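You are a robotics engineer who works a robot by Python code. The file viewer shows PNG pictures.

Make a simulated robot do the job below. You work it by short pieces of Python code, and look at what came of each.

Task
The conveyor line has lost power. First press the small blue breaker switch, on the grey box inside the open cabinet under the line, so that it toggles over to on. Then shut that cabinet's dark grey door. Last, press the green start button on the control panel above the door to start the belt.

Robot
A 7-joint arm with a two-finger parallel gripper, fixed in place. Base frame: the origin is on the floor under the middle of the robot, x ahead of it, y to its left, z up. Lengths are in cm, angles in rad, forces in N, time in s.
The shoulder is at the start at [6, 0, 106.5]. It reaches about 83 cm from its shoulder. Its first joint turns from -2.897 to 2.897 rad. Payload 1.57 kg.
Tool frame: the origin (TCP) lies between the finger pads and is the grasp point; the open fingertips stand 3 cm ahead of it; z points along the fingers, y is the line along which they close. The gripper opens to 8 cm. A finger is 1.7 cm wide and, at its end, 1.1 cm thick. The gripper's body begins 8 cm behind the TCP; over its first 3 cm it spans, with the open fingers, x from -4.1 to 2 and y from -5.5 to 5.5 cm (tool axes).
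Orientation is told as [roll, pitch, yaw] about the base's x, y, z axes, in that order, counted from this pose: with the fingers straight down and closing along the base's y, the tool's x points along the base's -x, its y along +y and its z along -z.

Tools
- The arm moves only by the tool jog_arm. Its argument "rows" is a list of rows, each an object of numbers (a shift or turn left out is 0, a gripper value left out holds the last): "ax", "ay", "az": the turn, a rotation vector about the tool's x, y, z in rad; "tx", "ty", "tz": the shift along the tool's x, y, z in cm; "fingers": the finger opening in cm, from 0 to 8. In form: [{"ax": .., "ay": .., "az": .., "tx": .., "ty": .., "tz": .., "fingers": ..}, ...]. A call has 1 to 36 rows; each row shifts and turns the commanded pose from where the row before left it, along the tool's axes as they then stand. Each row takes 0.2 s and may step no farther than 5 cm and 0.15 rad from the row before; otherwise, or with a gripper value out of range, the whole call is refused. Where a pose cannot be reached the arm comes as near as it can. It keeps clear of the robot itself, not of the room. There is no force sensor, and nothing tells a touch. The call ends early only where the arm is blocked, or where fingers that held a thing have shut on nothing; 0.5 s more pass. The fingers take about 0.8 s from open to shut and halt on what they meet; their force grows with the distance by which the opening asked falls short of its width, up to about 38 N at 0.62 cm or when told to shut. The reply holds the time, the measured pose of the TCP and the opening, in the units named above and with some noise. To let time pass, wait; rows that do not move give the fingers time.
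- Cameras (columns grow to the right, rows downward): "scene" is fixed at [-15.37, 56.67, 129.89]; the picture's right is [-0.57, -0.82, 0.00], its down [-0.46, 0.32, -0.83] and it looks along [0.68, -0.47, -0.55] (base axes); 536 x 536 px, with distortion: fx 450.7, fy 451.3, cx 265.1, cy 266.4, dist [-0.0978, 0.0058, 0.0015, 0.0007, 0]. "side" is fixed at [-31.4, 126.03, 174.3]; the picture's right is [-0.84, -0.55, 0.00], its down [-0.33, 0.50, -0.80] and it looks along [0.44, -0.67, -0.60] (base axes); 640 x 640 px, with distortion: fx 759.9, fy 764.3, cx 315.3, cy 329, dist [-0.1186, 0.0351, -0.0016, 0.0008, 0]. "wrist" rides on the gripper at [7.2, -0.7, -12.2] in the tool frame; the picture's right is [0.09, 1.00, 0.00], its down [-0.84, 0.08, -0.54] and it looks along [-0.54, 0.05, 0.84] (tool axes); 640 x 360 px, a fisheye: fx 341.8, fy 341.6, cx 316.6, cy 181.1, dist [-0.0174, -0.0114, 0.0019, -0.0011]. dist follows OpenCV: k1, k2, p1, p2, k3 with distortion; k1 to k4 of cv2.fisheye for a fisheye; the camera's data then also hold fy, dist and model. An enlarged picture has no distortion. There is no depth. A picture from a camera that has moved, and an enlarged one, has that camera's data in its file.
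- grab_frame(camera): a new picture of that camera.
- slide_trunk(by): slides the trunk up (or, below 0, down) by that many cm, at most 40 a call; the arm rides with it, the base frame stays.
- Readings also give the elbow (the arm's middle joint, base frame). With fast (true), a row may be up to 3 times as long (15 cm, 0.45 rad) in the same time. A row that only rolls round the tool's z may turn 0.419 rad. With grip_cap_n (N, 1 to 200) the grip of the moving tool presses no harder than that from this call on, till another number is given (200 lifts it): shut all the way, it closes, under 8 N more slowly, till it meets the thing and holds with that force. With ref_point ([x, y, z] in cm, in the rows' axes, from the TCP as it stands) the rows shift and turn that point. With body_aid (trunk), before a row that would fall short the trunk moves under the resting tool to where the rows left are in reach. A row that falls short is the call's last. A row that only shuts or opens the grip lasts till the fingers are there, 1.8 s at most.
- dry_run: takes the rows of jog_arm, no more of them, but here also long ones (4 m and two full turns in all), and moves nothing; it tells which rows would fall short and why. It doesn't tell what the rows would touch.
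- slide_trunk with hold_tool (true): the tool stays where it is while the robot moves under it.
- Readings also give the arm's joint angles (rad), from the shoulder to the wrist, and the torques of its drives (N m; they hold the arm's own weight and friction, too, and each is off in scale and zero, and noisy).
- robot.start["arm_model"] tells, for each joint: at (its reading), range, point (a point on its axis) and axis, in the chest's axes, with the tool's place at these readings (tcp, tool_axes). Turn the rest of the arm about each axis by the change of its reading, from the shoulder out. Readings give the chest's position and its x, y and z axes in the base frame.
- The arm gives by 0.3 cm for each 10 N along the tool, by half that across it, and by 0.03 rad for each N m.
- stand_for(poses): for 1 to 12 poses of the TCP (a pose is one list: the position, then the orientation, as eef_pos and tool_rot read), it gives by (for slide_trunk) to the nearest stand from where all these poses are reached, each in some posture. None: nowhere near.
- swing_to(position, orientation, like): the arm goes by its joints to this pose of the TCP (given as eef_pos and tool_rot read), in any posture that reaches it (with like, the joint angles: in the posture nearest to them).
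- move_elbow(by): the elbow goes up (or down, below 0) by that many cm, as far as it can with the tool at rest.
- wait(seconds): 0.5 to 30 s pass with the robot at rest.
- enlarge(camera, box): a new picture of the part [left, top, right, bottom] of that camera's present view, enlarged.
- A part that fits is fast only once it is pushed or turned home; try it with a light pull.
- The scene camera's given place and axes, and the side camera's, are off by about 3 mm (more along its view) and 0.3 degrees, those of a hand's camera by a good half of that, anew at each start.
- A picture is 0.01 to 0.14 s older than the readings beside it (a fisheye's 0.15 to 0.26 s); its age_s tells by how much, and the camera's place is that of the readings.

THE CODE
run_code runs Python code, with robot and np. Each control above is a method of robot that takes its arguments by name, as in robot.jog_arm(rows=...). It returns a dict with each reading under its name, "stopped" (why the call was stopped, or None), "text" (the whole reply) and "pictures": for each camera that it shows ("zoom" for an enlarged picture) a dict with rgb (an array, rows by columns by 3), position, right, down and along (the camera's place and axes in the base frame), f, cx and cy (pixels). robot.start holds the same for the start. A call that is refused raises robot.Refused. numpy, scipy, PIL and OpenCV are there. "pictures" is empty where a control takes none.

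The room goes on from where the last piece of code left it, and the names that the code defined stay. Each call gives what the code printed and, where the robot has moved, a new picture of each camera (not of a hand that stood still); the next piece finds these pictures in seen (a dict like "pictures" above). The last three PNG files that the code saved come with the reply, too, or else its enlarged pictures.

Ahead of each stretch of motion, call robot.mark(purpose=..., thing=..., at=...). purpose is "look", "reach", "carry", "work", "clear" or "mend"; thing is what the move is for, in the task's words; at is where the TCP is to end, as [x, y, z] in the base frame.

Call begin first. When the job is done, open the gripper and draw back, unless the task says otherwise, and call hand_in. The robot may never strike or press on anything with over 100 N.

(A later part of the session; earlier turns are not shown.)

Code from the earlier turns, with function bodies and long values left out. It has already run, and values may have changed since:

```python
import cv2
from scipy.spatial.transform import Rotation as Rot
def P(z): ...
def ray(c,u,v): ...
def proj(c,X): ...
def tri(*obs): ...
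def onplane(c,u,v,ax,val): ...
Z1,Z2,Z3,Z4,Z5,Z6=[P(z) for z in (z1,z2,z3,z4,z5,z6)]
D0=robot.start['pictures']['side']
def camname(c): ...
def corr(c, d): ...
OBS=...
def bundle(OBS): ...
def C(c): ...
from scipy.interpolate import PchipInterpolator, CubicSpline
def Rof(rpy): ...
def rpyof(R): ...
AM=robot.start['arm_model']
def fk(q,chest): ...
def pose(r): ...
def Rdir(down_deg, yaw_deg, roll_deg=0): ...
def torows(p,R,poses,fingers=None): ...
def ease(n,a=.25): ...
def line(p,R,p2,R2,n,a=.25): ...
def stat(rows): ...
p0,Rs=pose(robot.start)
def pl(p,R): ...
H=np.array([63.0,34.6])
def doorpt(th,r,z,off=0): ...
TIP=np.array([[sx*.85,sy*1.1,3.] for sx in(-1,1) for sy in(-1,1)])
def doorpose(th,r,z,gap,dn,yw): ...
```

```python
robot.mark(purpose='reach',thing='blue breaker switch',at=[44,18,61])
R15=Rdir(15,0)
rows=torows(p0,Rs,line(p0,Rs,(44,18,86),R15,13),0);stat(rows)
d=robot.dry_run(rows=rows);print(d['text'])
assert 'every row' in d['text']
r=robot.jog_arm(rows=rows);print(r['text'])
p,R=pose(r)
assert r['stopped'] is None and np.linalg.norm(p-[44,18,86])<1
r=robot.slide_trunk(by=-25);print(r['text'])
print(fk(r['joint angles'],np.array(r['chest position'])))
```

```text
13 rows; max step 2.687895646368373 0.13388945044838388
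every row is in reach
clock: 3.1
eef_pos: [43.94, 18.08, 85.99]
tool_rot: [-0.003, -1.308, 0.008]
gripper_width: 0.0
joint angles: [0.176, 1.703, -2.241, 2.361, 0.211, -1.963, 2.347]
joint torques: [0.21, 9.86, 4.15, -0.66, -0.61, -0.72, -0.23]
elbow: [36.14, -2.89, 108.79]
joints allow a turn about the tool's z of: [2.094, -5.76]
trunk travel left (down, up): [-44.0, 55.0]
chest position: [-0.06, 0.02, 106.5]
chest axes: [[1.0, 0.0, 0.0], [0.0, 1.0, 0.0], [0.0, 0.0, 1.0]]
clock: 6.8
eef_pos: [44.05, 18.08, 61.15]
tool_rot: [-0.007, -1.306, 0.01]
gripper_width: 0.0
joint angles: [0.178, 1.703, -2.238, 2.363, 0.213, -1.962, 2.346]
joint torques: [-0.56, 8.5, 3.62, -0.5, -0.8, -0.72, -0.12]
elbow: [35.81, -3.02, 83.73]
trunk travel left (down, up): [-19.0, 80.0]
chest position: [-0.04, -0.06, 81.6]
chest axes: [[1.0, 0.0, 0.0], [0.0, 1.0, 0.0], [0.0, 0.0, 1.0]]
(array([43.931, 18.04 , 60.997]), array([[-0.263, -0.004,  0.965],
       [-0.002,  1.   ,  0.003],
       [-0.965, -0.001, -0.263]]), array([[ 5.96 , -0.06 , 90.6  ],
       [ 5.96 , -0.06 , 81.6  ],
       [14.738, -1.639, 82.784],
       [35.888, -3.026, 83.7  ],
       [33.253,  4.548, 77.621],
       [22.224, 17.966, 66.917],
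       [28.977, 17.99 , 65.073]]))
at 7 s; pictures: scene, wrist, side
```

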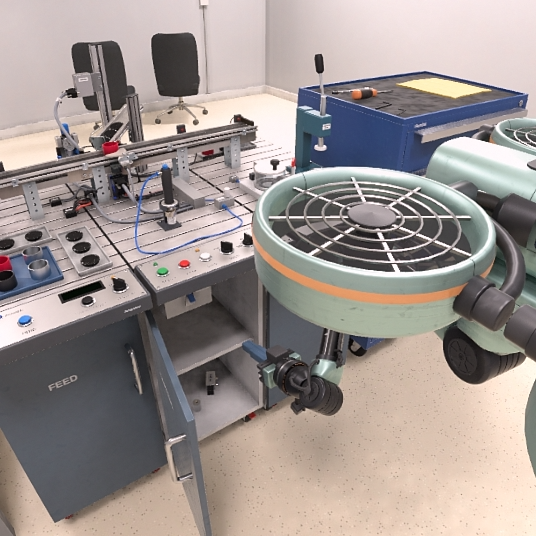

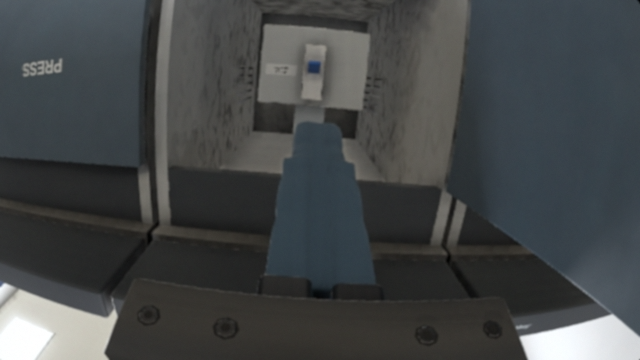

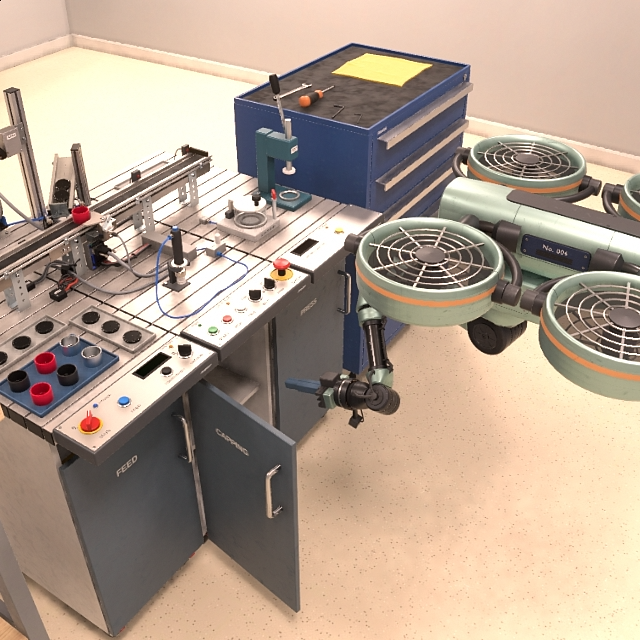

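```python
w4=robot.enlarge(camera='wrist',box=[250,5,380,135])
w5=robot.enlarge(camera='wrist',box=[280,38,348,106])
z13=robot.enlarge(camera='scene',box=[176,283,208,315])
W4,W5,Z13=P(w4),P(w5),P(z13)
for z in (W4,W5,Z13):
    print({a:b for a,b in z.items() if a!='rgb'},z['rgb'].shape)
```

```text
{'position': array([30.36, 17.29, 57.4 ]), 'right': array([-0.029,  0.995, -0.093]), 'down': array([-0.306,  0.08 ,  0.949]), 'along': array([0.952, 0.056, 0.302]), 'f': 1442.6, 'cx': 327.6, 'cy': 835.8, 'age_s': 0.215} (640, 640, 3)
{'position': array([30.36, 17.29, 57.4 ]), 'right': array([-0.029,  0.995, -0.093]), 'down': array([-0.306,  0.08 ,  0.949]), 'along': array([0.952, 0.056, 0.302]), 'f': 2387.5, 'cx': 339.6, 'cy': 1123.0, 'age_s': 0.215} (640, 640, 3)
{'position': array([-15.37,  56.67, 129.89]), 'right': array([-0.571, -0.821,  0.   ]), 'down': array([-0.456,  0.317, -0.832]), 'along': array([ 0.683, -0.475, -0.555]), 'f': 6518.2, 'cx': 1329.1, 'cy': -204.3, 'age_s': 0.108} (536, 536, 3)
at 7 s; pictures: 065_zoom.png, 066_zoom.png, 067_zoom.png
```

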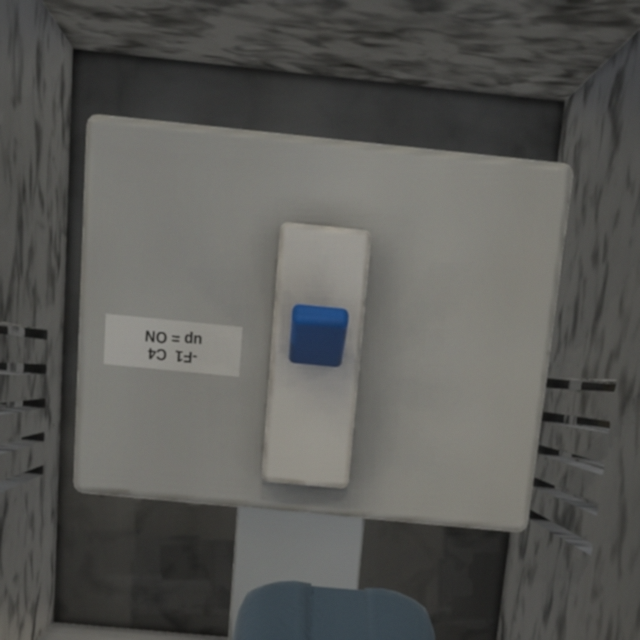

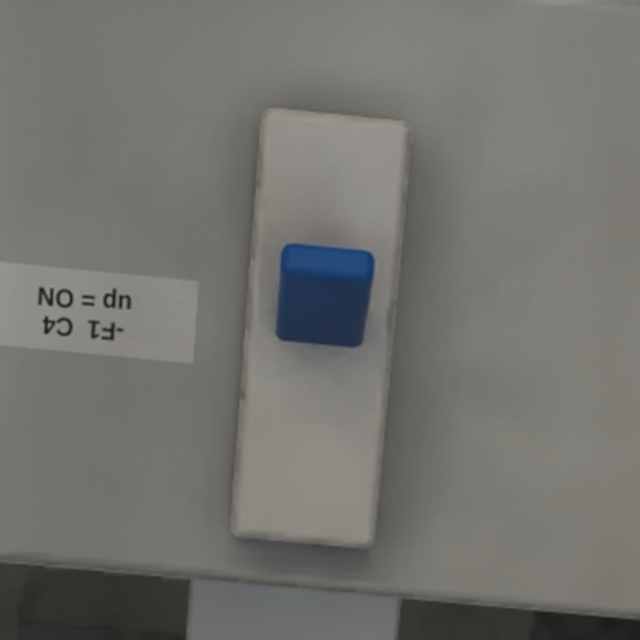

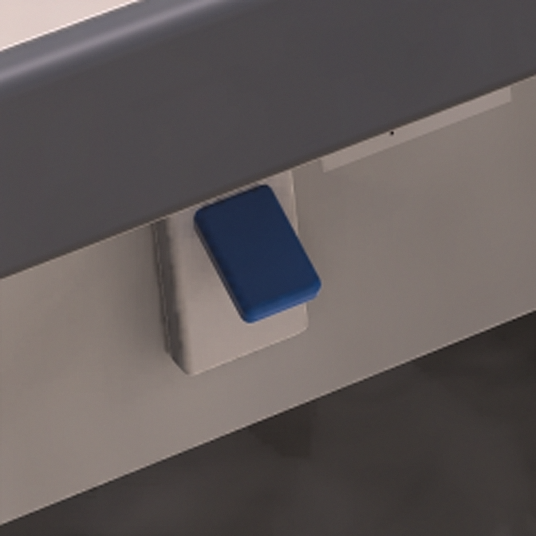

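```python
OBS.update({
'boxBL':[(Z4,65,392),(W4,572,165)],
'boxBR':[(Z4,464,235),(W4,88,115)],
'labBL':[(Z13,324,172),(W5,197,281)],
'labBR':[(Z13,511,100),(W4,105,314)],
'modBL':[(Z13,189,374),(W5,408,122)],
'modBR':[(Z13,308,329),(W5,264,109)],
'levRootL':[(Z13,197,208),(W5,362,347)],
'levRootR':[(Z13,268,183),(W5,277,341)],
'levTipTopL':[(Z13,248,311),(W5,371,277)],
'levTipTopR':[(Z13,321,284),(W5,281,270)],
'levTipBotL':[(Z13,247,324),(W5,373,251)],
'levTipBotR':[(Z13,319,297),(W5,283,243)],
})
DD,XX=bundle(OBS)
from PIL import Image
a=np.clip((Z13['rgb']/255.)**.6*255,0,255).astype(np.uint8)[150:400,130:380]
b=np.clip((W5['rgb']/255.)**.6*255,0,255).astype(np.uint8)[200:400,225:425]
Image.fromarray(np.hstack([cv2.resize(a,(750,750),interpolation=cv2.INTER_CUBIC),cv2.resize(b,(750,750),interpolation=cv2.INTER_CUBIC)])).save('lev.png')
```

```text
cost 7.35553269007252 {'scene': array([ 0.164,  0.084,  0.038, -0.   ,  0.003, -0.005]), 'side': array([-0.063, -0.048,  0.054,  0.002,  0.001,  0.001]), 'wrist': array([ 0.043, -0.072,  0.026,  0.001, -0.001,  0.001])}
green [56.157 31.087 79.765] [0.172 0.194 0.135]
white [56.239 21.507 79.713] [0.161 0.198 0.147]
estop [56.709  5.158 82.452] [0.151 0.22  0.186]
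sFL [52.276 33.741 79.209] [0.175 0.193 0.131]
sFR [52.236  2.514 79.237] [0.152 0.228 0.19 ]
sBL [61.099 33.743 79.247] [0.179 0.197 0.139]
orange [59.768 21.525 79.406] [0.164 0.201 0.15 ]
feedFR [52.292 36.943 79.185] [0.18  0.193 0.13 ]
doorTO [30.375 39.991 67.378] [0.314 0.278 0.385]
doorTI [30.205 38.72  67.332] [0.317 0.285 0.392]
hT [33.919 39.678 58.908] [0.338 0.292 0.435]
hB [34.045 39.562 45.72 ] [0.366 0.318 0.533]
doorBI [30.098 38.854  9.679] [0.305 0.314 0.428]
shelf [66.989  2.741 39.134] [0.54  0.538 0.629]
cabBR [64.22   2.614 11.072] [0.35  0.385 0.697]
pressdoorBL [62.724 -0.087  9.765] [0.347 0.398 0.714]
boxBL [75.291 25.011 50.917] [0.183 0.204 0.172]
boxBR [75.158 11.277 50.961] [0.22  0.205 0.161]
labBL [75.112 15.949 56.152] [0.17  0.198 0.161]
labBR [75.118 11.975 56.164] [0.183 0.201 0.161]
modBL [74.476 19.359 53.28 ] [0.174 0.198 0.162]
modBR [74.408 16.904 53.307] [0.179 0.198 0.16 ]
levRootL [74.367 18.896 57.009] [0.158 0.196 0.162]
levRootR [74.316 17.438 57.029] [0.161 0.196 0.161]
levTipTopL [72.459 18.903 55.891] [0.16  0.194 0.16 ]
levTipTopR [72.407 17.421 55.914] [0.163 0.194 0.159]
levTipBotL [72.606 18.895 55.481] [0.162 0.195 0.16 ]
levTipBotR [72.585 17.414 55.487] [0.166 0.195 0.159]
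at 7 s; pictures: lev.png
```

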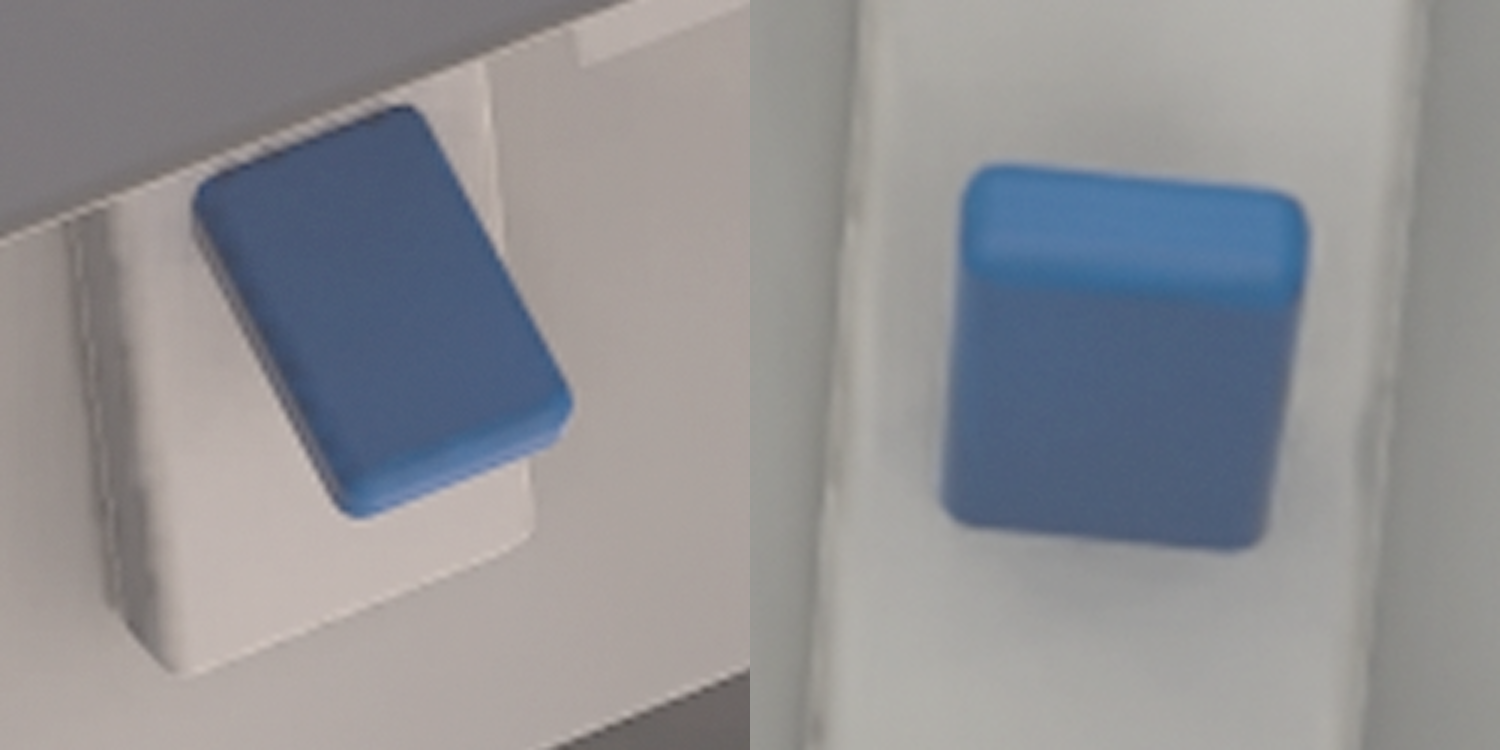

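```python
print('mod top',onplane(C(W5),232,538,0,74.44),onplane(C(W5),373,547,0,74.44))
print('box top',onplane(C(W4),74,492,0,75.2),onplane(C(W4),527,531,0,75.2))
Wa=seen['wrist']
print('opening top',onplane(C(Wa),220,170,0,64.3),onplane(C(Wa),400,184,0,64.3))
R5=Rdir(5,0)
EDGE=np.array([-.85,0,3.])
def tcp_for_edge(e,R): return np.array(e,float)-R@EDGE
p,R=pose(r)
pc,Rc=np.array([44.03,18.04,61.1]),R15
tg=tcp_for_edge((70.5,18.16,54.6),R5);print(tg)
rows=torows(pc,Rc,line(pc,Rc,tg,R5,11,.3),0);stat(rows)
d=robot.dry_run(rows=rows);print(d['text'])
assert 'every row' in d['text']
robot.mark(purpose='reach',thing='blue breaker switch',at=[float(v) for v in tg])
r=robot.jog_arm(rows=rows);print(r['text'])
pc,Rc=tg,R5
z14=robot.enlarge(camera='scene',box=[170,280,230,340]);Z14=P(z14)
w6=robot.enlarge(camera='wrist',box=[170,10,470,310]);W6=P(w6)
```

```text
mod top [74.44  16.912 60.455] [74.44  19.449 60.384]
box top [75.2   11.268 61.303] [75.2   25.087 61.229]
opening top [64.3    9.025 67.682] [64.3   28.236 67.642]
[67.437 18.16  54.015]
11 rows; max step 3.1649554421956045 0.022586613849338435
every row is in reach
clock: 9.5
eef_pos: [67.38, 18.31, 53.88]
tool_rot: [0.001, -1.478, 0.0]
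gripper_width: 0.0
joint angles: [0.201, 1.391, -2.21, 1.384, -0.197, -1.276, 2.229]
joint torques: [0.06, 13.29, 4.6, -1.66, -0.77, -0.59, -0.17]
elbow: [35.24, -3.72, 74.24]
joints allow a turn about the tool's z of: [1.571, -5.411]
trunk travel left (down, up): [-19.0, 80.0]
chest position: [0.03, 0.03, 81.45]
chest axes: [[1.0, 0.0, 0.0], [0.0, 1.0, 0.0], [0.0, 0.0, 1.0]]
at 9 s; pictures: scene, wrist, side, 070_zoom.png, 071_zoom.png
```

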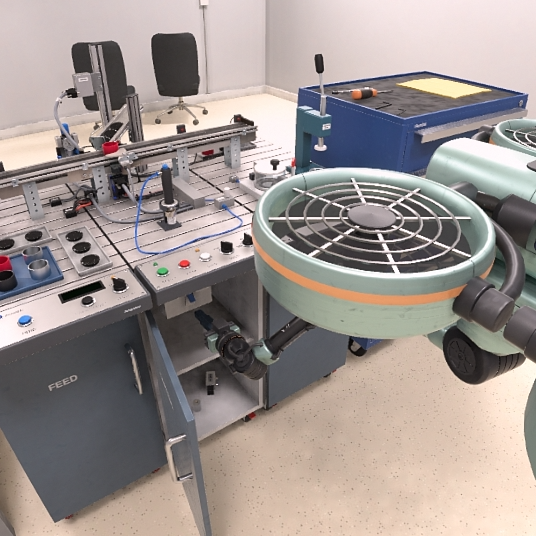

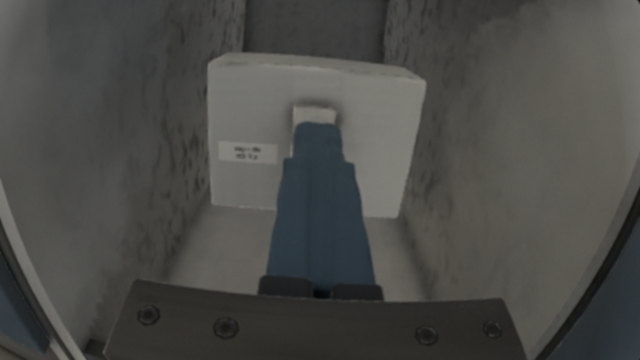

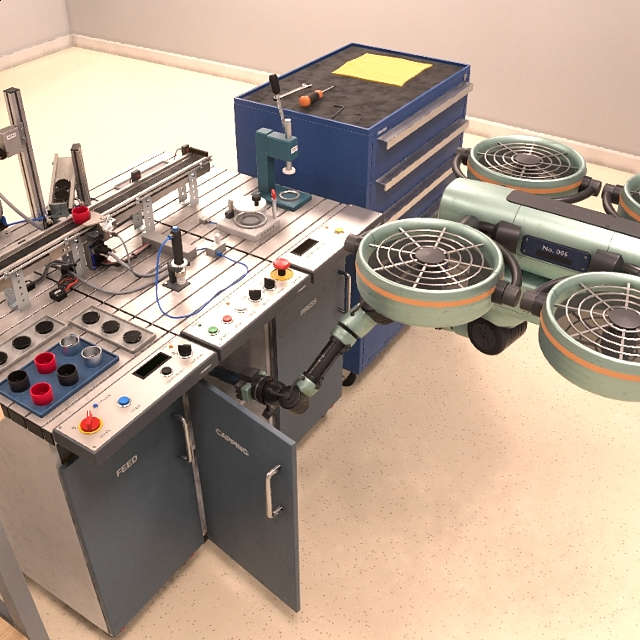

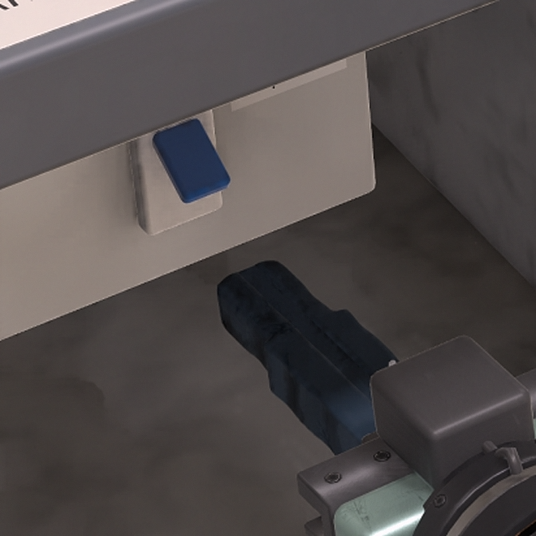

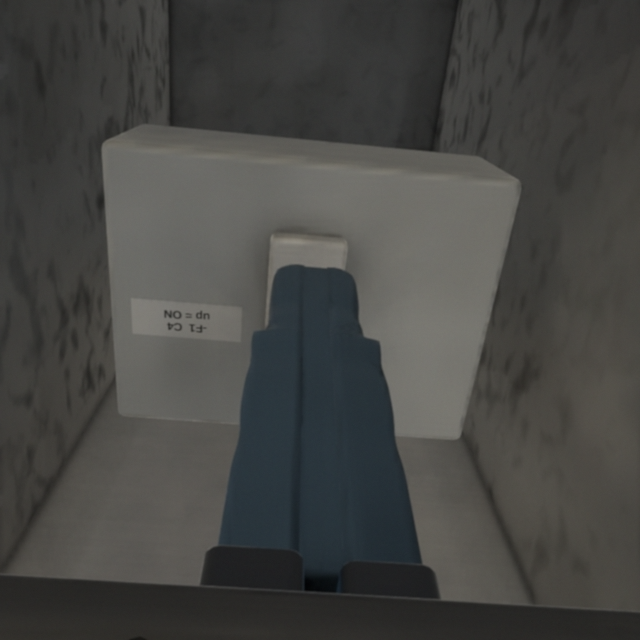

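```python
p,R=pose(r)
print('tip corners in scene zoom',proj(C(Z14),p+TIP@R.T))
print('tip corners in wrist zoom',proj(C(W6),p+TIP@R.T))
print('edge',p+R@EDGE)
for n in ('boxBL','boxBR','labBL','labBR','modBL','modBR'): print(n,proj(C(W6),XX[n]))
OBS['labBL'].append((W6,243,307));OBS['labBR'].append((W6,131,298))
OBS['labTL']=[(W6,241,343),(W5,192,363)];OBS['labTR']=[(W6,133,334),(W4,104,366)]
OBS['modBL'].append((W6,347,245));OBS['modBR'].append((W6,271,239))
DD,XX=bundle(OBS)
print('tip corners in scene zoom',proj(C(Z14),p+TIP@R.T))
```

```text
tip corners in scene zoom [[271.387 248.562]
 [205.345 275.103]
 [278.045 295.187]
 [212.524 321.955]]
tip corners in wrist zoom [[268.761 317.906]
 [346.902 324.111]
 [272.065 261.073]
 [354.608 267.999]]
edge [70.446 18.313 54.448]
boxBL [[518.993 181.15 ]]
boxBR [[ 95.78 144.45]]
labBL [[237.815 309.066]]
labBR [[126.108 300.45 ]]
modBL [[341.99  243.664]]
modBR [[267.716 238.728]]
cost 12.314792672754592 {'scene': array([ 0.174,  0.077,  0.008, -0.   ,  0.001, -0.003]), 'side': array([-0.075, -0.052,  0.029,  0.001,  0.   ,  0.003]), 'wrist': array([ 0.04 , -0.097,  0.07 ,  0.   ,  0.003,  0.003])}
green [56.158 31.286 79.868] [0.165 0.168 0.115]
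white [56.23  21.713 79.799] [0.154 0.17  0.129]
estop [56.664  5.394 82.526] [0.142 0.188 0.169]
sFL [52.282 33.942 79.314] [0.169 0.165 0.11 ]
sFR [52.202  2.775 79.315] [0.144 0.191 0.174]
sBL [61.095 33.942 79.364] [0.172 0.17  0.116]
orange [59.752 21.732 79.498] [0.156 0.173 0.132]
feedFR [52.3   37.144 79.299] [0.174 0.165 0.108]
doorTO [30.47  40.157 67.388] [0.308 0.261 0.38 ]
doorTI [30.3   38.886 67.338] [0.311 0.269 0.388]
hT [34.012 39.87  58.942] [0.331 0.271 0.428]
hB [34.147 39.786 45.774] [0.358 0.292 0.524]
doorBI [30.161 39.337 10.104] [0.279 0.219 0.355]
shelf [66.93   3.139 39.371] [0.525 0.489 0.598]
cabBR [64.124  3.219 11.566] [0.305 0.248 0.629]
pressdoorBL [62.634  0.539 10.267] [0.302 0.256 0.645]
boxBL [75.456 25.252 50.921] [0.146 0.169 0.168]
boxBR [75.34  11.492 50.946] [0.171 0.176 0.158]
labBL [75.288 16.169 56.148] [0.123 0.169 0.154]
labBR [75.313 12.185 56.143] [0.128 0.172 0.154]
modBL [74.61  19.593 53.298] [0.127 0.167 0.156]
modBR [74.564 17.122 53.313] [0.131 0.168 0.155]
levRootL [74.523 19.113 57.019] [0.12  0.168 0.155]
levRootR [74.474 17.653 57.037] [0.122 0.168 0.154]
levTipTopL [72.62  19.116 55.896] [0.122 0.167 0.154]
levTipTopR [72.571 17.631 55.916] [0.124 0.167 0.153]
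levTipBotL [72.769 19.109 55.485] [0.123 0.167 0.154]
levTipBotR [72.75  17.624 55.488] [0.126 0.168 0.153]
labTL [75.279 16.179 57.544] [0.18  0.17  0.155]
labTR [75.484 12.189 57.605] [0.19  0.176 0.158]
tip corners in scene zoom [[280.352 248.738]
 [214.407 275.347]
 [287.075 295.326]
 [221.65  322.159]]
at 9 s; pictures: none, as the robot has not moved
```

```python
off=np.array([0.05,-0.08,0.1])   # commanded minus measured
edges=[(71.3,18.33,54.5),(72.4,18.35,54.6),(73.3,18.37,54.7),(73.7,18.37,54.95),(73.7,18.37,55.35),(73.52,18.37,55.7),(73.38,18.37,56.05),(73.28,18.37,56.4),(73.25,18.37,56.7),(73.27,18.37,56.95),(73.32,18.37,57.15)]
ps=[(tcp_for_edge(e,R5)+off,R5) for e in edges]
rows=torows(pc,Rc,ps,0);stat(rows)
robot.mark(purpose='work',thing='blue breaker switch',at=[float(v) for v in ps[-1][0]])
r=robot.jog_arm(rows=rows);print(r['text'])
pc,Rc=ps[-1]
p,R=pose(r);print('edge',p+R@EDGE,'cmd',pc)
z15=robot.enlarge(camera='scene',box=[165,270,225,330]);Z15=P(z15)
z16=robot.enlarge(camera='side',box=[70,210,360,450])
```

```text
11 rows; max step 1.1047171583713267 0.0
clock: 12.2
eef_pos: [70.29, 18.55, 56.46]
tool_rot: [-0.008, -1.481, 0.01]
gripper_width: 0.0
joint angles: [0.187, 1.431, -2.168, 1.312, -0.155, -1.189, 2.194]
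joint torques: [0.02, 14.14, 5.03, -1.76, -0.86, -0.63, -0.14]
elbow: [35.27, -2.95, 76.02]
joints allow a turn about the tool's z of: [1.745, -5.411]
trunk travel left (down, up): [-19.0, 80.0]
chest position: [-0.0, -0.02, 81.5]
chest axes: [[1.0, 0.0, 0.0], [0.0, 1.0, 0.0], [0.0, 0.0, 1.0]]
edge [73.354 18.557 57.038] cmd [70.307 18.29  56.665]
at 12 s; pictures: scene, wrist, side, 074_zoom.png, 075_zoom.png
```

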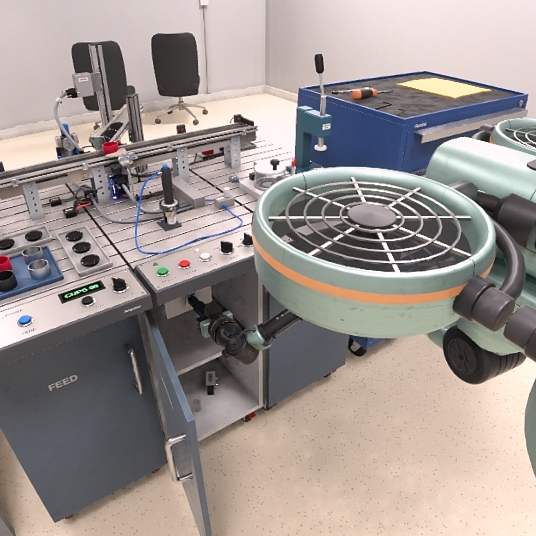

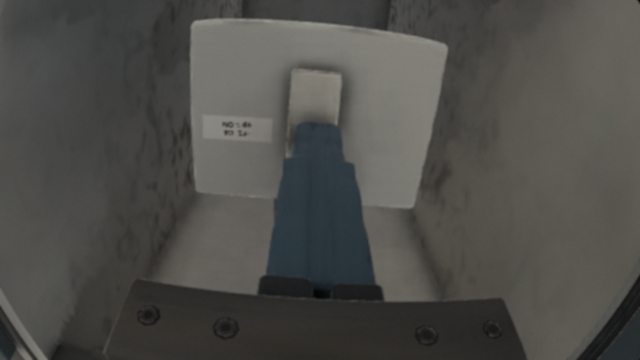

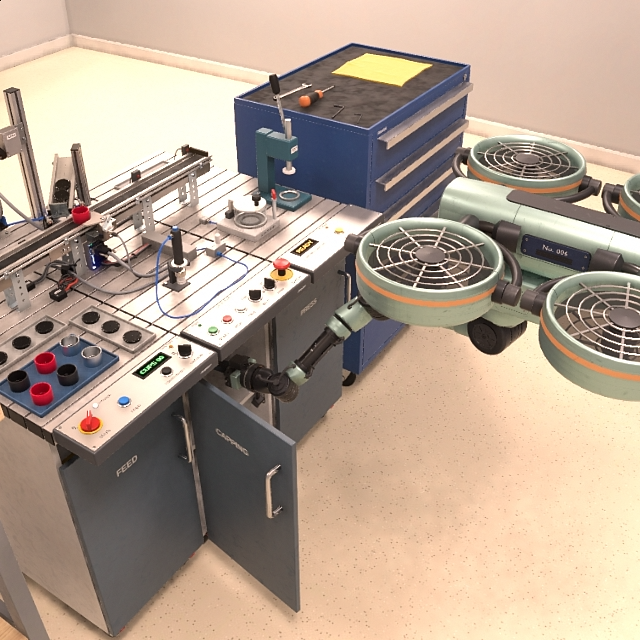

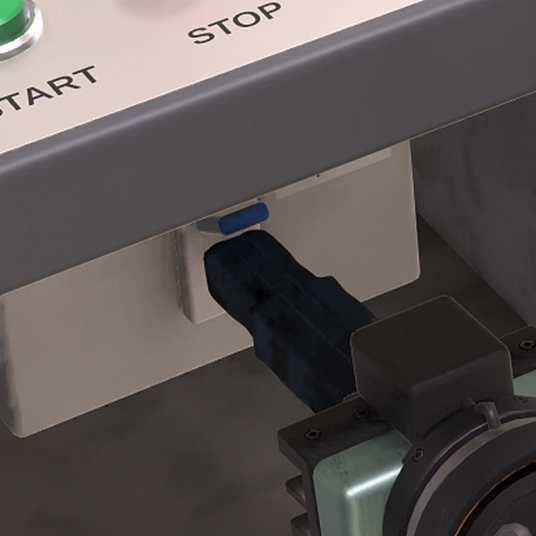

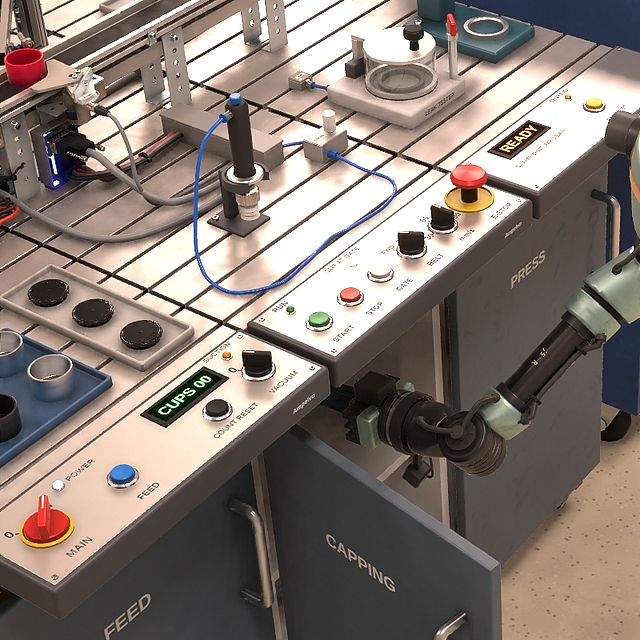

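```python
def boxpts(x,y,z,st=.7):
    g=[np.linspace(a,b,max(2,int((b-a)/st)+1)) for a,b in (x,y,z)]
    return np.array(np.meshgrid(*g)).reshape(3,-1).T
FING=np.vstack([boxpts((-.85,.85),(-1.1,1.1),(-.5,3)),boxpts((-.85,.85),(-1.65,1.65),(-8,-.3))])
BODY=np.vstack([boxpts((-4.1,2),(-5.5,5.5),(-14,-8),1),boxpts((-5.5,-2),(-2,2),(-14,-9),1),boxpts((-4,4),(-4,4),(-26.5,-14),1.3),boxpts((3,9.7),(-3,2),(-16.5,-10.5),1)])
def dbox(Pt,lo,hi):
    d=np.maximum(np.array(lo)-Pt,Pt-np.array(hi));return np.linalg.norm(np.maximum(d,0),axis=1)+np.minimum(d.max(1),0)
FIX={'panel':((51.2,-35,75.7),(130,72,79.3)),'apron':((63.5,-35,67.6),(130,72,76)),'feed':((62.9,35.5,9),(130,72,68)),'press':((62.7,-35,9),(130,1,68)),'wallL':((64.3,33.4,9),(130,36,68)),'wallR':((64.3,0,9),(130,3.2,68)),'feedh':((59,39,45),(63,41,60)),'estop':((54,3,79),(59,8,83)),'knobs':((54.5,9,79),(58,19,82)),'knob2':((54,38,79),(59,43,82))}
def ddoor(Pt,th):
    t=np.radians(th);Q=Pt[:,:2]-H
    L=np.c_[Q@[-np.sin(t),-np.cos(t)],Q@[-np.cos(t),np.sin(t)],Pt[:,2]]
    return min(dbox(L,(0,-1.4,9.5),(33,0,67.4)).min(),dbox(L,(28.7,0,45),(30.3,4.2,59.7)).min())
QR=np.array(AM['range'])
def jac(q,ch):
    p,R,_=fk(q,ch);J=np.zeros((6,7))
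    for i in range(7):
        d=np.zeros(7);d[i]=1e-5;p2,R2,_=fk(q+d,ch);J[:,i]=np.r_[(p2-p)/100,Rot.from_matrix(R2@R.T).as_rotvec()]/1e-5
    return p,R,J
def ik(q,ch,pt,Rt):
    q=np.array(q,float)
    for _ in range(8):
        p,R,J=jac(q,ch);e=np.r_[(pt-p)/100,Rot.from_matrix(Rt@R.T).as_rotvec()]
        if np.abs(e).max()<1e-4:break
        q=np.clip(q+J.T@np.linalg.solve(J@J.T+1e-5*np.eye(6),e),QR[:,0],QR[:,1])
    return q
def check(ps,ths,q,ch):
    for (p,R),th in zip(ps,ths):
        q=ik(q,ch,p,R);pts=fk(q,ch)[2]
        F=p+FING@R.T;B=p+BODY@R.T;A=np.linspace(pts[3],pts[5],20)
        fx=min((dbox(np.vstack([F,B]),*v).min(),k) for k,v in FIX.items())
        fa=min(dbox(A,*v).min() for v in FIX.values())-5
        print(p,'th %.0f fing-door %.1f body-door %.1f arm-door %.1f fix %.1f %s arm-fix %.1f'%(th,ddoor(F,th),ddoor(B,th),ddoor(A,th)-5,fx[0],fx[1],fa),pts[3].round(0),q.round(2))
    return q
def spline(wps,n,a=.2):
    # wps: x,y,z,down,yaw
    W=np.array(wps,float);d=np.r_[0,np.cumsum(np.linalg.norm(np.diff(W*[1,1,1,.3,.3],axis=0),axis=1))];d/=d[-1]
    f=PchipInterpolator(d,W)
    return [(f(s)[:3],Rdir(*f(s)[3:])) for s in ease(n,a)]
DN0,YW0=50,-35
pre,_=doorpose(99.8,22,62,2.0,DN0,YW0);print(pre)
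wps=[[*pc,5,0],[61,18.5,56.6,8,0],[49.5,20.5,61,20,-4],[42.5,28,71,36,-16],[39.8,37.5,74,46,-28],[39.5,43.6,71,50,-34],[*pre,DN0,YW0]]
ps1=spline(wps,24);rows1=torows(pc,Rc,ps1,0);stat(rows1)
ch=np.array(r['chest position'])
q1=check(ps1,[99.8]*len(ps1),r['joint angles'],ch)
print(robot.dry_run(rows=rows1)['text'])
ths=list(range(100,-1,-10))
ps2=[doorpose(th,22,62,0,18+(DN0-18)*th/100,YW0*th/100) for th in ths]
q2=check(ps2,ths,q1,ch)
print(robot.dry_run(rows=torows(pc,Rc,ps1+ps2,0))['text'])
```

```text
[40.298 42.675 64.298]
24 rows; max step 3.664270582984263 0.08353718648895811
[69.95  18.29  56.658] th 100 fing-door 13.3 body-door 9.4 arm-door 12.3 fix 5.1 apron arm-fix 7.8 [35. -3. 76.] [ 0.2   1.44 -2.17  1.34 -0.16 -1.2   2.19]
[68.886 18.296 56.64 ] th 100 fing-door 13.3 body-door 9.5 arm-door 12.5 fix 5.6 apron arm-fix 8.2 [35. -4. 76.] [ 0.21  1.44 -2.17  1.39 -0.16 -1.24  2.19]
[67.133 18.318 56.619] th 100 fing-door 13.3 body-door 9.8 arm-door 12.8 fix 6.7 apron arm-fix 8.7 [35. -4. 76.] [ 0.23  1.45 -2.18  1.47 -0.15 -1.3   2.18]
[64.729 18.372 56.605] th 100 fing-door 13.2 body-door 10.2 arm-door 13.1 fix 8.4 apron arm-fix 9.5 [35. -5. 76.] [ 0.26  1.46 -2.18  1.58 -0.15 -1.37  2.17]
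[61.738 18.471 56.6  ] th 100 fing-door 13.2 body-door 10.5 arm-door 13.5 fix 10.3 apron arm-fix 10.3 [35. -6. 77.] [ 0.29  1.47 -2.18  1.7  -0.13 -1.45  2.15]
[58.586 18.666 56.855] th 100 fing-door 13.5 body-door 10.8 arm-door 13.7 fix 10.6 apron arm-fix 11.0 [35. -7. 77.] [ 0.3   1.48 -2.17  1.83 -0.1  -1.54  2.12]
[55.383 19.074 57.809] th 100 fing-door 13.6 body-door 10.8 arm-door 13.5 fix 10.8 apron arm-fix 11.1 [35. -7. 77.] [ 0.31  1.49 -2.14  1.96 -0.03 -1.64  2.08]
[52.398 19.652 59.192] th 100 fing-door 13.5 body-door 10.5 arm-door 13.0 fix 10.5 panel arm-fix 11.0 [35. -7. 78.] [ 0.31  1.5  -2.07  2.06  0.06 -1.73  2.04]
[49.911 20.351 60.708] th 100 fing-door 13.2 body-door 10.1 arm-door 12.1 fix 10.4 panel arm-fix 10.8 [35. -6. 78.] [ 0.29  1.5  -1.99  2.14  0.16 -1.82  2.01]
[47.984 21.26  62.427] th 100 fing-door 12.7 body-door 9.3 arm-door 11.3 fix 10.3 panel arm-fix 10.6 [36. -5. 78.] [ 0.26  1.5  -1.89  2.18  0.27 -1.91  1.98]
[46.284 22.593 64.738] th 100 fing-door 11.6 body-door 8.1 arm-door 10.9 fix 10.2 panel arm-fix 10.3 [36. -3. 79.] [ 0.2   1.49 -1.77  2.18  0.4  -2.01  1.95]
[44.795 24.256 67.237] th 100 fing-door 10.2 body-door 6.6 arm-door 11.3 fix 9.6 panel arm-fix 10.2 [36. -0. 81.] [ 0.11  1.58 -1.68  2.14  0.61 -2.01  2.01]
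[43.509 26.148 69.499] th 100 fing-door 8.7 body-door 6.4 arm-door 12.4 fix 8.4 panel arm-fix 11.7 [36.  3. 86.] [ 0.02  1.72 -1.65  2.06  0.85 -2.01  2.11]
[42.418 28.169 71.099] th 100 fing-door 7.4 body-door 5.3 arm-door 13.7 fix 8.0 panel arm-fix 13.6 [35.  5. 88.] [-0.07  1.81 -1.64  1.96  1.03 -2.01  2.17]
[41.407 30.613 72.316] th 100 fing-door 5.9 body-door 4.7 arm-door 15.0 fix 8.2 panel arm-fix 15.3 [34.  8. 90.] [-0.17  1.86 -1.64  1.83  1.15 -2.01  2.2 ]
[40.516 33.494 73.356] th 100 fing-door 4.4 body-door 6.4 arm-door 16.8 fix 8.6 panel arm-fix 16.9 [33. 11. 91.] [-0.28  1.89 -1.65  1.66  1.24 -2.01  2.2 ]
[39.914 36.466 73.948] th 100 fing-door 3.8 body-door 8.3 arm-door 17.9 fix 9.0 panel arm-fix 18.3 [31. 14. 91.] [-0.4   1.9  -1.68  1.47  1.29 -2.01  2.19]
[39.667 39.655 73.633] th 100 fing-door 3.4 body-door 9.6 arm-door 18.0 fix 9.4 panel arm-fix 19.4 [29. 17. 90.] [-0.54  1.87 -1.7   1.24  1.3  -2.01  2.15]
[39.523 42.953 72.042] th 100 fing-door 3.3 body-door 9.6 arm-door 16.7 fix 10.4 panel arm-fix 20.8 [27. 21. 88.] [-0.69  1.82 -1.74  0.98  1.27 -1.98  2.1 ]
[39.539 43.593 70.086] th 100 fing-door 2.9 body-door 8.0 arm-door 15.1 fix 10.2 panel arm-fix 19.9 [26. 22. 87.] [-0.72  1.78 -1.76  0.93  1.26 -1.95  2.11]
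[39.776 43.448 67.885] th 100 fing-door 2.7 body-door 5.9 arm-door 13.3 fix 9.9 panel arm-fix 19.0 [27. 22. 86.] [-0.71  1.74 -1.77  0.94  1.25 -1.93  2.14]
[40.044 43.129 65.973] th 100 fing-door 2.4 body-door 4.1 arm-door 11.7 fix 9.7 panel arm-fix 18.3 [27. 21. 85.] [-0.7   1.71 -1.78  0.96  1.24 -1.91  2.16]
[40.232 42.808 64.727] th 100 fing-door 2.1 body-door 3.0 arm-door 10.6 fix 9.7 panel arm-fix 18.0 [27. 21. 85.] [-0.68  1.69 -1.79  0.98  1.24 -1.89  2.18]
[40.298 42.675 64.298] th 100 fing-door 2.0 body-door 2.6 arm-door 10.3 fix 9.8 panel arm-fix 17.9 [27. 21. 84.] [-0.68  1.69 -1.79  0.99  1.23 -1.89  2.19]
every row is in reach
[39.976 40.779 64.298] th 100 fing-door 0.0 body-door 1.7 arm-door 10.2 fix 10.1 panel arm-fix 17.8 [29. 19. 85.] [-0.59  1.7  -1.77  1.13  1.25 -1.91  2.25]
[39.249 36.935 64.187] th 90 fing-door 0.0 body-door 1.8 arm-door 10.0 fix 11.6 panel arm-fix 15.8 [31. 16. 86.] [-0.46  1.73 -1.78  1.43  1.24 -1.94  2.35]
[39.203 33.009 64.069] th 80 fing-door -0.0 body-door 2.7 arm-door 9.9 fix 12.4 panel arm-fix 14.5 [33. 12. 86.] [-0.33  1.76 -1.8   1.67  1.21 -1.95  2.41]
[39.847 29.123 63.944] th 70 fing-door 0.0 body-door 3.6 arm-door 10.2 fix 12.7 panel arm-fix 13.8 [34.  9. 87.] [-0.21  1.79 -1.83  1.86  1.17 -1.94  2.43]
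[41.171 25.402 63.814] th 60 fing-door 0.0 body-door 4.5 arm-door 10.8 fix 12.3 panel arm-fix 13.6 [35.  6. 88.] [-0.1   1.83 -1.87  2.02  1.09 -1.91  2.43]
[43.137 21.966 63.678] th 50 fing-door -0.0 body-door 5.4 arm-door 11.9 fix 11.3 panel arm-fix 14.0 [35.  2. 89.] [ 0.02  1.87 -1.93  2.14  0.98 -1.85  2.41]
[45.689 18.932 63.536] th 40 fing-door 0.0 body-door 6.2 arm-door 13.6 fix 9.9 panel arm-fix 14.6 [35. -1. 90.] [ 0.14  1.91 -2.    2.22  0.85 -1.77  2.38]
[48.746 16.401 63.39 ] th 30 fing-door 0.0 body-door 7.1 arm-door 15.7 fix 8.1 panel arm-fix 14.6 [34. -4. 91.] [ 0.24  1.94 -2.07  2.24  0.7  -1.66  2.35]
[52.21  14.461 63.239] th 20 fing-door 0.0 body-door 7.6 arm-door 18.0 fix 5.9 panel arm-fix 13.6 [34. -6. 92.] [ 0.32  1.97 -2.15  2.22  0.54 -1.54  2.32]
[55.965 13.18  63.085] th 10 fing-door 0.0 body-door 7.9 arm-door 18.3 fix 4.5 panel arm-fix 11.5 [33. -8. 91.] [ 0.37  1.97 -2.21  2.14  0.39 -1.41  2.3 ]
[59.884 12.6   62.927] th 0 fing-door 0.0 body-door 8.2 arm-door 18.7 fix 4.0 panel arm-fix 8.7 [33. -9. 91.] [ 0.39  1.94 -2.27  2.03  0.25 -1.29  2.3 ]
every row is in reach
at 12 s; pictures: scene, wrist, side
```

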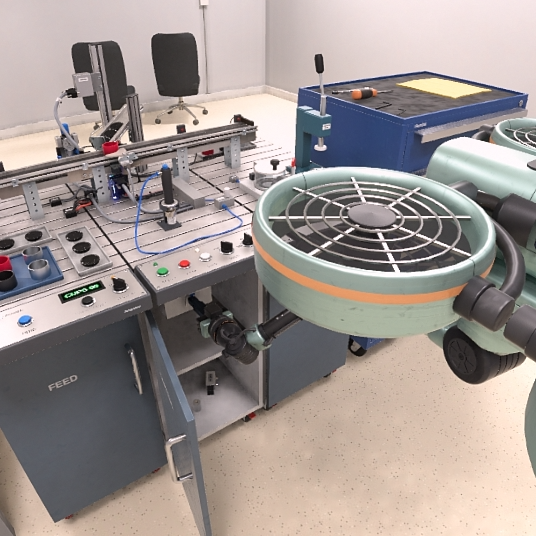

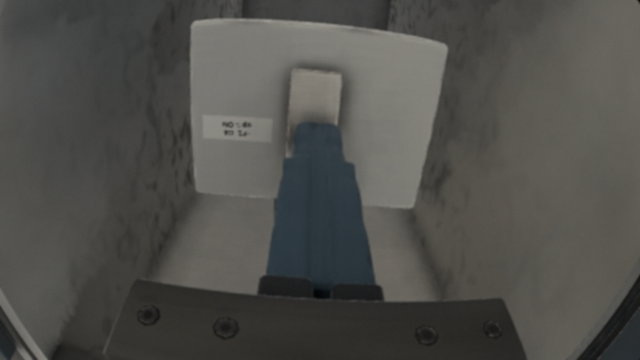

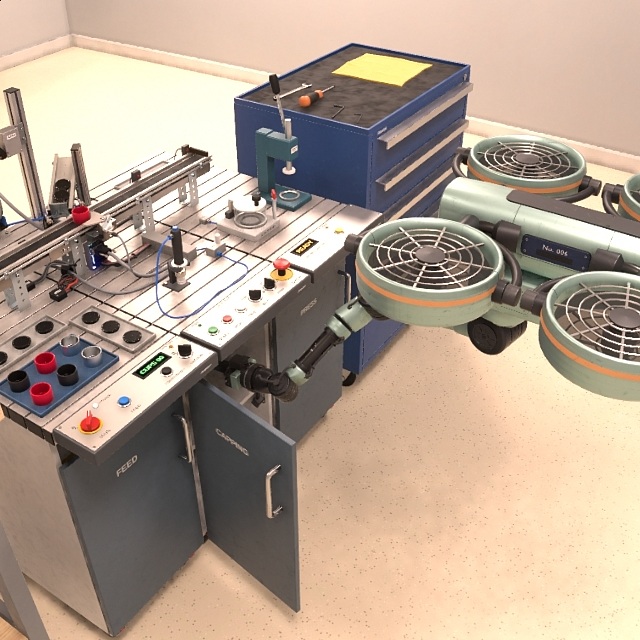

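```python
tg=np.array([53.,19.2,58.5]);Rt=Rdir(16,0)
rows=torows(pc,Rc,spline([[*pc,5,0],[64,18.4,56.6,7,0],[*tg,16,0]],7,.3),0);stat(rows)
d=robot.dry_run(rows=rows);print(d['text']);assert 'every row' in d['text']
robot.mark(purpose='clear',thing='blue breaker switch',at=[float(v) for v in tg])
r=robot.jog_arm(rows=rows);print(r['text'])
pc,Rc=tg,Rt
z17=robot.enlarge(camera='scene',box=[165,270,225,330])
w7=robot.enlarge(camera='wrist',box=[240,30,400,190])
DN0,YW0,ZD,RD,DN1=52,-36,63,22.5,15
pre,_=doorpose(99.7,RD,ZD,2.0,DN0,YW0);print(pre)
wps=[[*pc,16,0],[47.5,22,64,25,-1],[42.5,29,72,37,-10],[39.8,37.5,74.2,47,-24],[39.2,43.4,71.5,51,-34],[*pre,DN0,YW0]]
ps1=spline(wps,17,.18);rows1=torows(pc,Rc,ps1,0);stat(rows1)
ch=np.array(r['chest position'])
q1=check(ps1,[99.7]*len(ps1),r['joint angles'],ch)
ths=list(range(100,-1,-10))
ps2=[doorpose(th,RD,ZD,0,DN1+(DN0-DN1)*th/100,YW0*th/100) for th in ths]
q2=check(ps2,ths,q1,ch)
print(robot.dry_run(rows=torows(pc,Rc,ps1+ps2,0))['text'])
```

```text
7 rows; max step 3.5824889130959274 0.05203084531060744
every row is in reach
clock: 14.0
eef_pos: [52.97, 19.24, 58.27]
tool_rot: [-0.014, -1.29, 0.02]
gripper_width: 0.0
joint angles: [0.332, 1.529, -2.122, 2.063, 0.038, -1.656, 2.073]
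joint torques: [0.16, 9.89, 5.08, -0.65, -0.81, -0.43, -0.12]
elbow: [35.19, -7.38, 78.51]
joints allow a turn about the tool's z of: [2.269, -5.585]
trunk travel left (down, up): [-19.0, 80.0]
chest position: [-0.07, 0.03, 81.54]
chest axes: [[1.0, 0.0, 0.0001], [0.0, 1.0, 0.0001], [-0.0001, -0.0001, 1.0]]
[39.881 42.713 65.364]
17 rows; max step 3.3893153687968214 0.09757305468836591
[52.615 19.324 58.835] th 100 fing-door 13.8 body-door 11.1 arm-door 14.0 fix 10.6 panel arm-fix 11.1 [35. -7. 79.] [ 0.33  1.53 -2.1   2.08  0.06 -1.67  2.07]
[51.486 19.736 59.841] th 100 fing-door 13.6 body-door 10.8 arm-door 13.8 fix 10.2 panel arm-fix 11.1 [35. -7. 79.] [ 0.33  1.55 -2.06  2.13  0.11 -1.7   2.04]
[49.722 20.552 61.519] th 100 fing-door 13.1 body-door 10.3 arm-door 13.2 fix 9.8 panel arm-fix 11.0 [35. -7. 80.] [ 0.32  1.56 -1.99  2.18  0.21 -1.75  2.01]
[47.839 21.736 63.577] th 100 fing-door 12.2 body-door 9.5 arm-door 12.8 fix 9.9 panel arm-fix 10.8 [35. -6. 81.] [ 0.29  1.57 -1.88  2.23  0.33 -1.82  1.97]
[46.276 23.141 65.778] th 100 fing-door 11.1 body-door 8.4 arm-door 12.8 fix 10.2 panel arm-fix 10.6 [36. -4. 81.] [ 0.25  1.58 -1.76  2.23  0.46 -1.89  1.94]
[44.889 24.834 68.182] th 100 fing-door 9.7 body-door 7.3 arm-door 13.2 fix 8.8 panel arm-fix 10.4 [36. -2. 82.] [ 0.17  1.58 -1.64  2.19  0.59 -1.98  1.91]
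[43.659 26.757 70.373] th 100 fing-door 8.3 body-door 7.3 arm-door 14.0 fix 7.7 panel arm-fix 10.9 [36.  1. 84.] [ 0.07  1.64 -1.57  2.12  0.75 -2.01  1.96]
[42.574 28.843 71.923] th 100 fing-door 6.9 body-door 6.5 arm-door 15.0 fix 7.4 panel arm-fix 12.3 [35.  4. 86.] [-0.02  1.73 -1.55  2.01  0.92 -2.01  2.02]
[41.562 31.208 72.913] th 100 fing-door 5.4 body-door 5.8 arm-door 16.0 fix 7.8 panel arm-fix 14.0 [35.  7. 88.] [-0.13  1.8  -1.56  1.88  1.06 -2.01  2.08]
[40.635 33.903 73.728] th 100 fing-door 4.3 body-door 7.1 arm-door 17.4 fix 8.3 panel arm-fix 15.7 [33. 10. 90.] [-0.24  1.84 -1.58  1.71  1.17 -2.01  2.11]
[39.944 36.664 74.17 ] th 100 fing-door 4.0 body-door 8.7 arm-door 18.3 fix 8.9 panel arm-fix 17.3 [32. 13. 90.] [-0.37  1.86 -1.61  1.51  1.24 -2.01  2.13]
[39.535 39.696 73.851] th 100 fing-door 3.6 body-door 9.9 arm-door 18.2 fix 9.5 panel arm-fix 18.8 [30. 17. 90.] [-0.5   1.85 -1.65  1.29  1.26 -2.01  2.12]
[39.251 42.775 72.463] th 100 fing-door 3.4 body-door 10.1 arm-door 17.0 fix 10.5 panel arm-fix 20.6 [27. 20. 88.] [-0.66  1.81 -1.69  1.02  1.25 -2.    2.1 ]
[39.243 43.391 70.511] th 100 fing-door 2.9 body-door 8.5 arm-door 15.5 fix 10.3 panel arm-fix 20.1 [27. 21. 87.] [-0.7   1.77 -1.7   0.95  1.24 -1.98  2.12]
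[39.515 43.203 67.921] th 100 fing-door 2.4 body-door 6.1 arm-door 13.4 fix 9.9 panel arm-fix 18.8 [27. 21. 86.] [-0.69  1.72 -1.71  0.95  1.23 -1.95  2.15]
[39.779 42.874 66.03 ] th 100 fing-door 2.1 body-door 4.3 arm-door 11.9 fix 9.6 panel arm-fix 18.1 [27. 21. 85.] [-0.67  1.69 -1.72  0.98  1.22 -1.93  2.18]
[39.881 42.713 65.364] th 100 fing-door 2.0 body-door 3.7 arm-door 11.3 fix 9.6 panel arm-fix 17.8 [28. 21. 84.] [-0.66  1.68 -1.72  0.99  1.22 -1.92  2.18]
[39.57  40.856 65.364] th 100 fing-door -0.0 body-door 3.0 arm-door 11.3 fix 9.9 panel arm-fix 17.6 [29. 19. 85.] [-0.58  1.69 -1.71  1.13  1.24 -1.94  2.25]
[38.815 36.938 65.24 ] th 90 fing-door 0.0 body-door 2.8 arm-door 10.9 fix 11.5 panel arm-fix 15.5 [32. 15. 85.] [-0.44  1.71 -1.72  1.43  1.23 -1.98  2.34]
[38.756 32.935 65.106] th 80 fing-door -0.0 body-door 3.3 arm-door 10.6 fix 12.4 panel arm-fix 14.2 [33. 12. 86.] [-0.32  1.73 -1.74  1.67  1.21 -2.    2.4 ]
[39.405 28.969 64.964] th 70 fing-door 0.0 body-door 4.2 arm-door 10.7 fix 12.7 panel arm-fix 13.4 [34.  9. 87.] [-0.2   1.76 -1.77  1.87  1.16 -2.    2.42]
[40.75  25.17  64.814] th 60 fing-door 0.0 body-door 5.1 arm-door 11.1 fix 12.4 panel arm-fix 13.2 [35.  5. 88.] [-0.08  1.8  -1.82  2.03  1.08 -1.97  2.42]
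[42.754 21.662 64.656] th 50 fing-door 0.0 body-door 5.9 arm-door 12.1 fix 11.4 panel arm-fix 13.5 [35.  2. 89.] [ 0.05  1.84 -1.88  2.16  0.97 -1.91  2.39]
[45.36  18.562 64.491] th 40 fing-door -0.0 body-door 6.8 arm-door 13.8 fix 9.9 panel arm-fix 14.4 [35. -2. 90.] [ 0.16  1.88 -1.95  2.24  0.83 -1.82  2.36]
[48.485 15.977 64.32 ] th 30 fing-door 0.0 body-door 7.7 arm-door 15.9 fix 8.1 panel arm-fix 14.7 [34. -5. 91.] [ 0.27  1.92 -2.04  2.26  0.67 -1.71  2.32]
[52.027 13.996 64.143] th 20 fing-door -0.0 body-door 8.1 arm-door 18.2 fix 5.9 panel arm-fix 13.9 [34. -7. 91.] [ 0.35  1.95 -2.12  2.24  0.5  -1.59  2.3 ]
[55.869 12.689 63.962] th 10 fing-door -0.0 body-door 8.2 arm-door 18.5 fix 4.1 panel arm-fix 11.9 [33. -9. 91.] [ 0.4   1.95 -2.2   2.16  0.34 -1.46  2.29]
[59.882 12.1   63.776] th 0 fing-door 0.0 body-door 8.3 arm-door 18.7 fix 3.8 apron arm-fix 9.1 [33. -9. 90.] [ 0.41  1.92 -2.26  2.05  0.18 -1.33  2.3 ]
every row is in reach
at 14 s; pictures: scene, wrist, side, 082_zoom.png, 083_zoom.png
```

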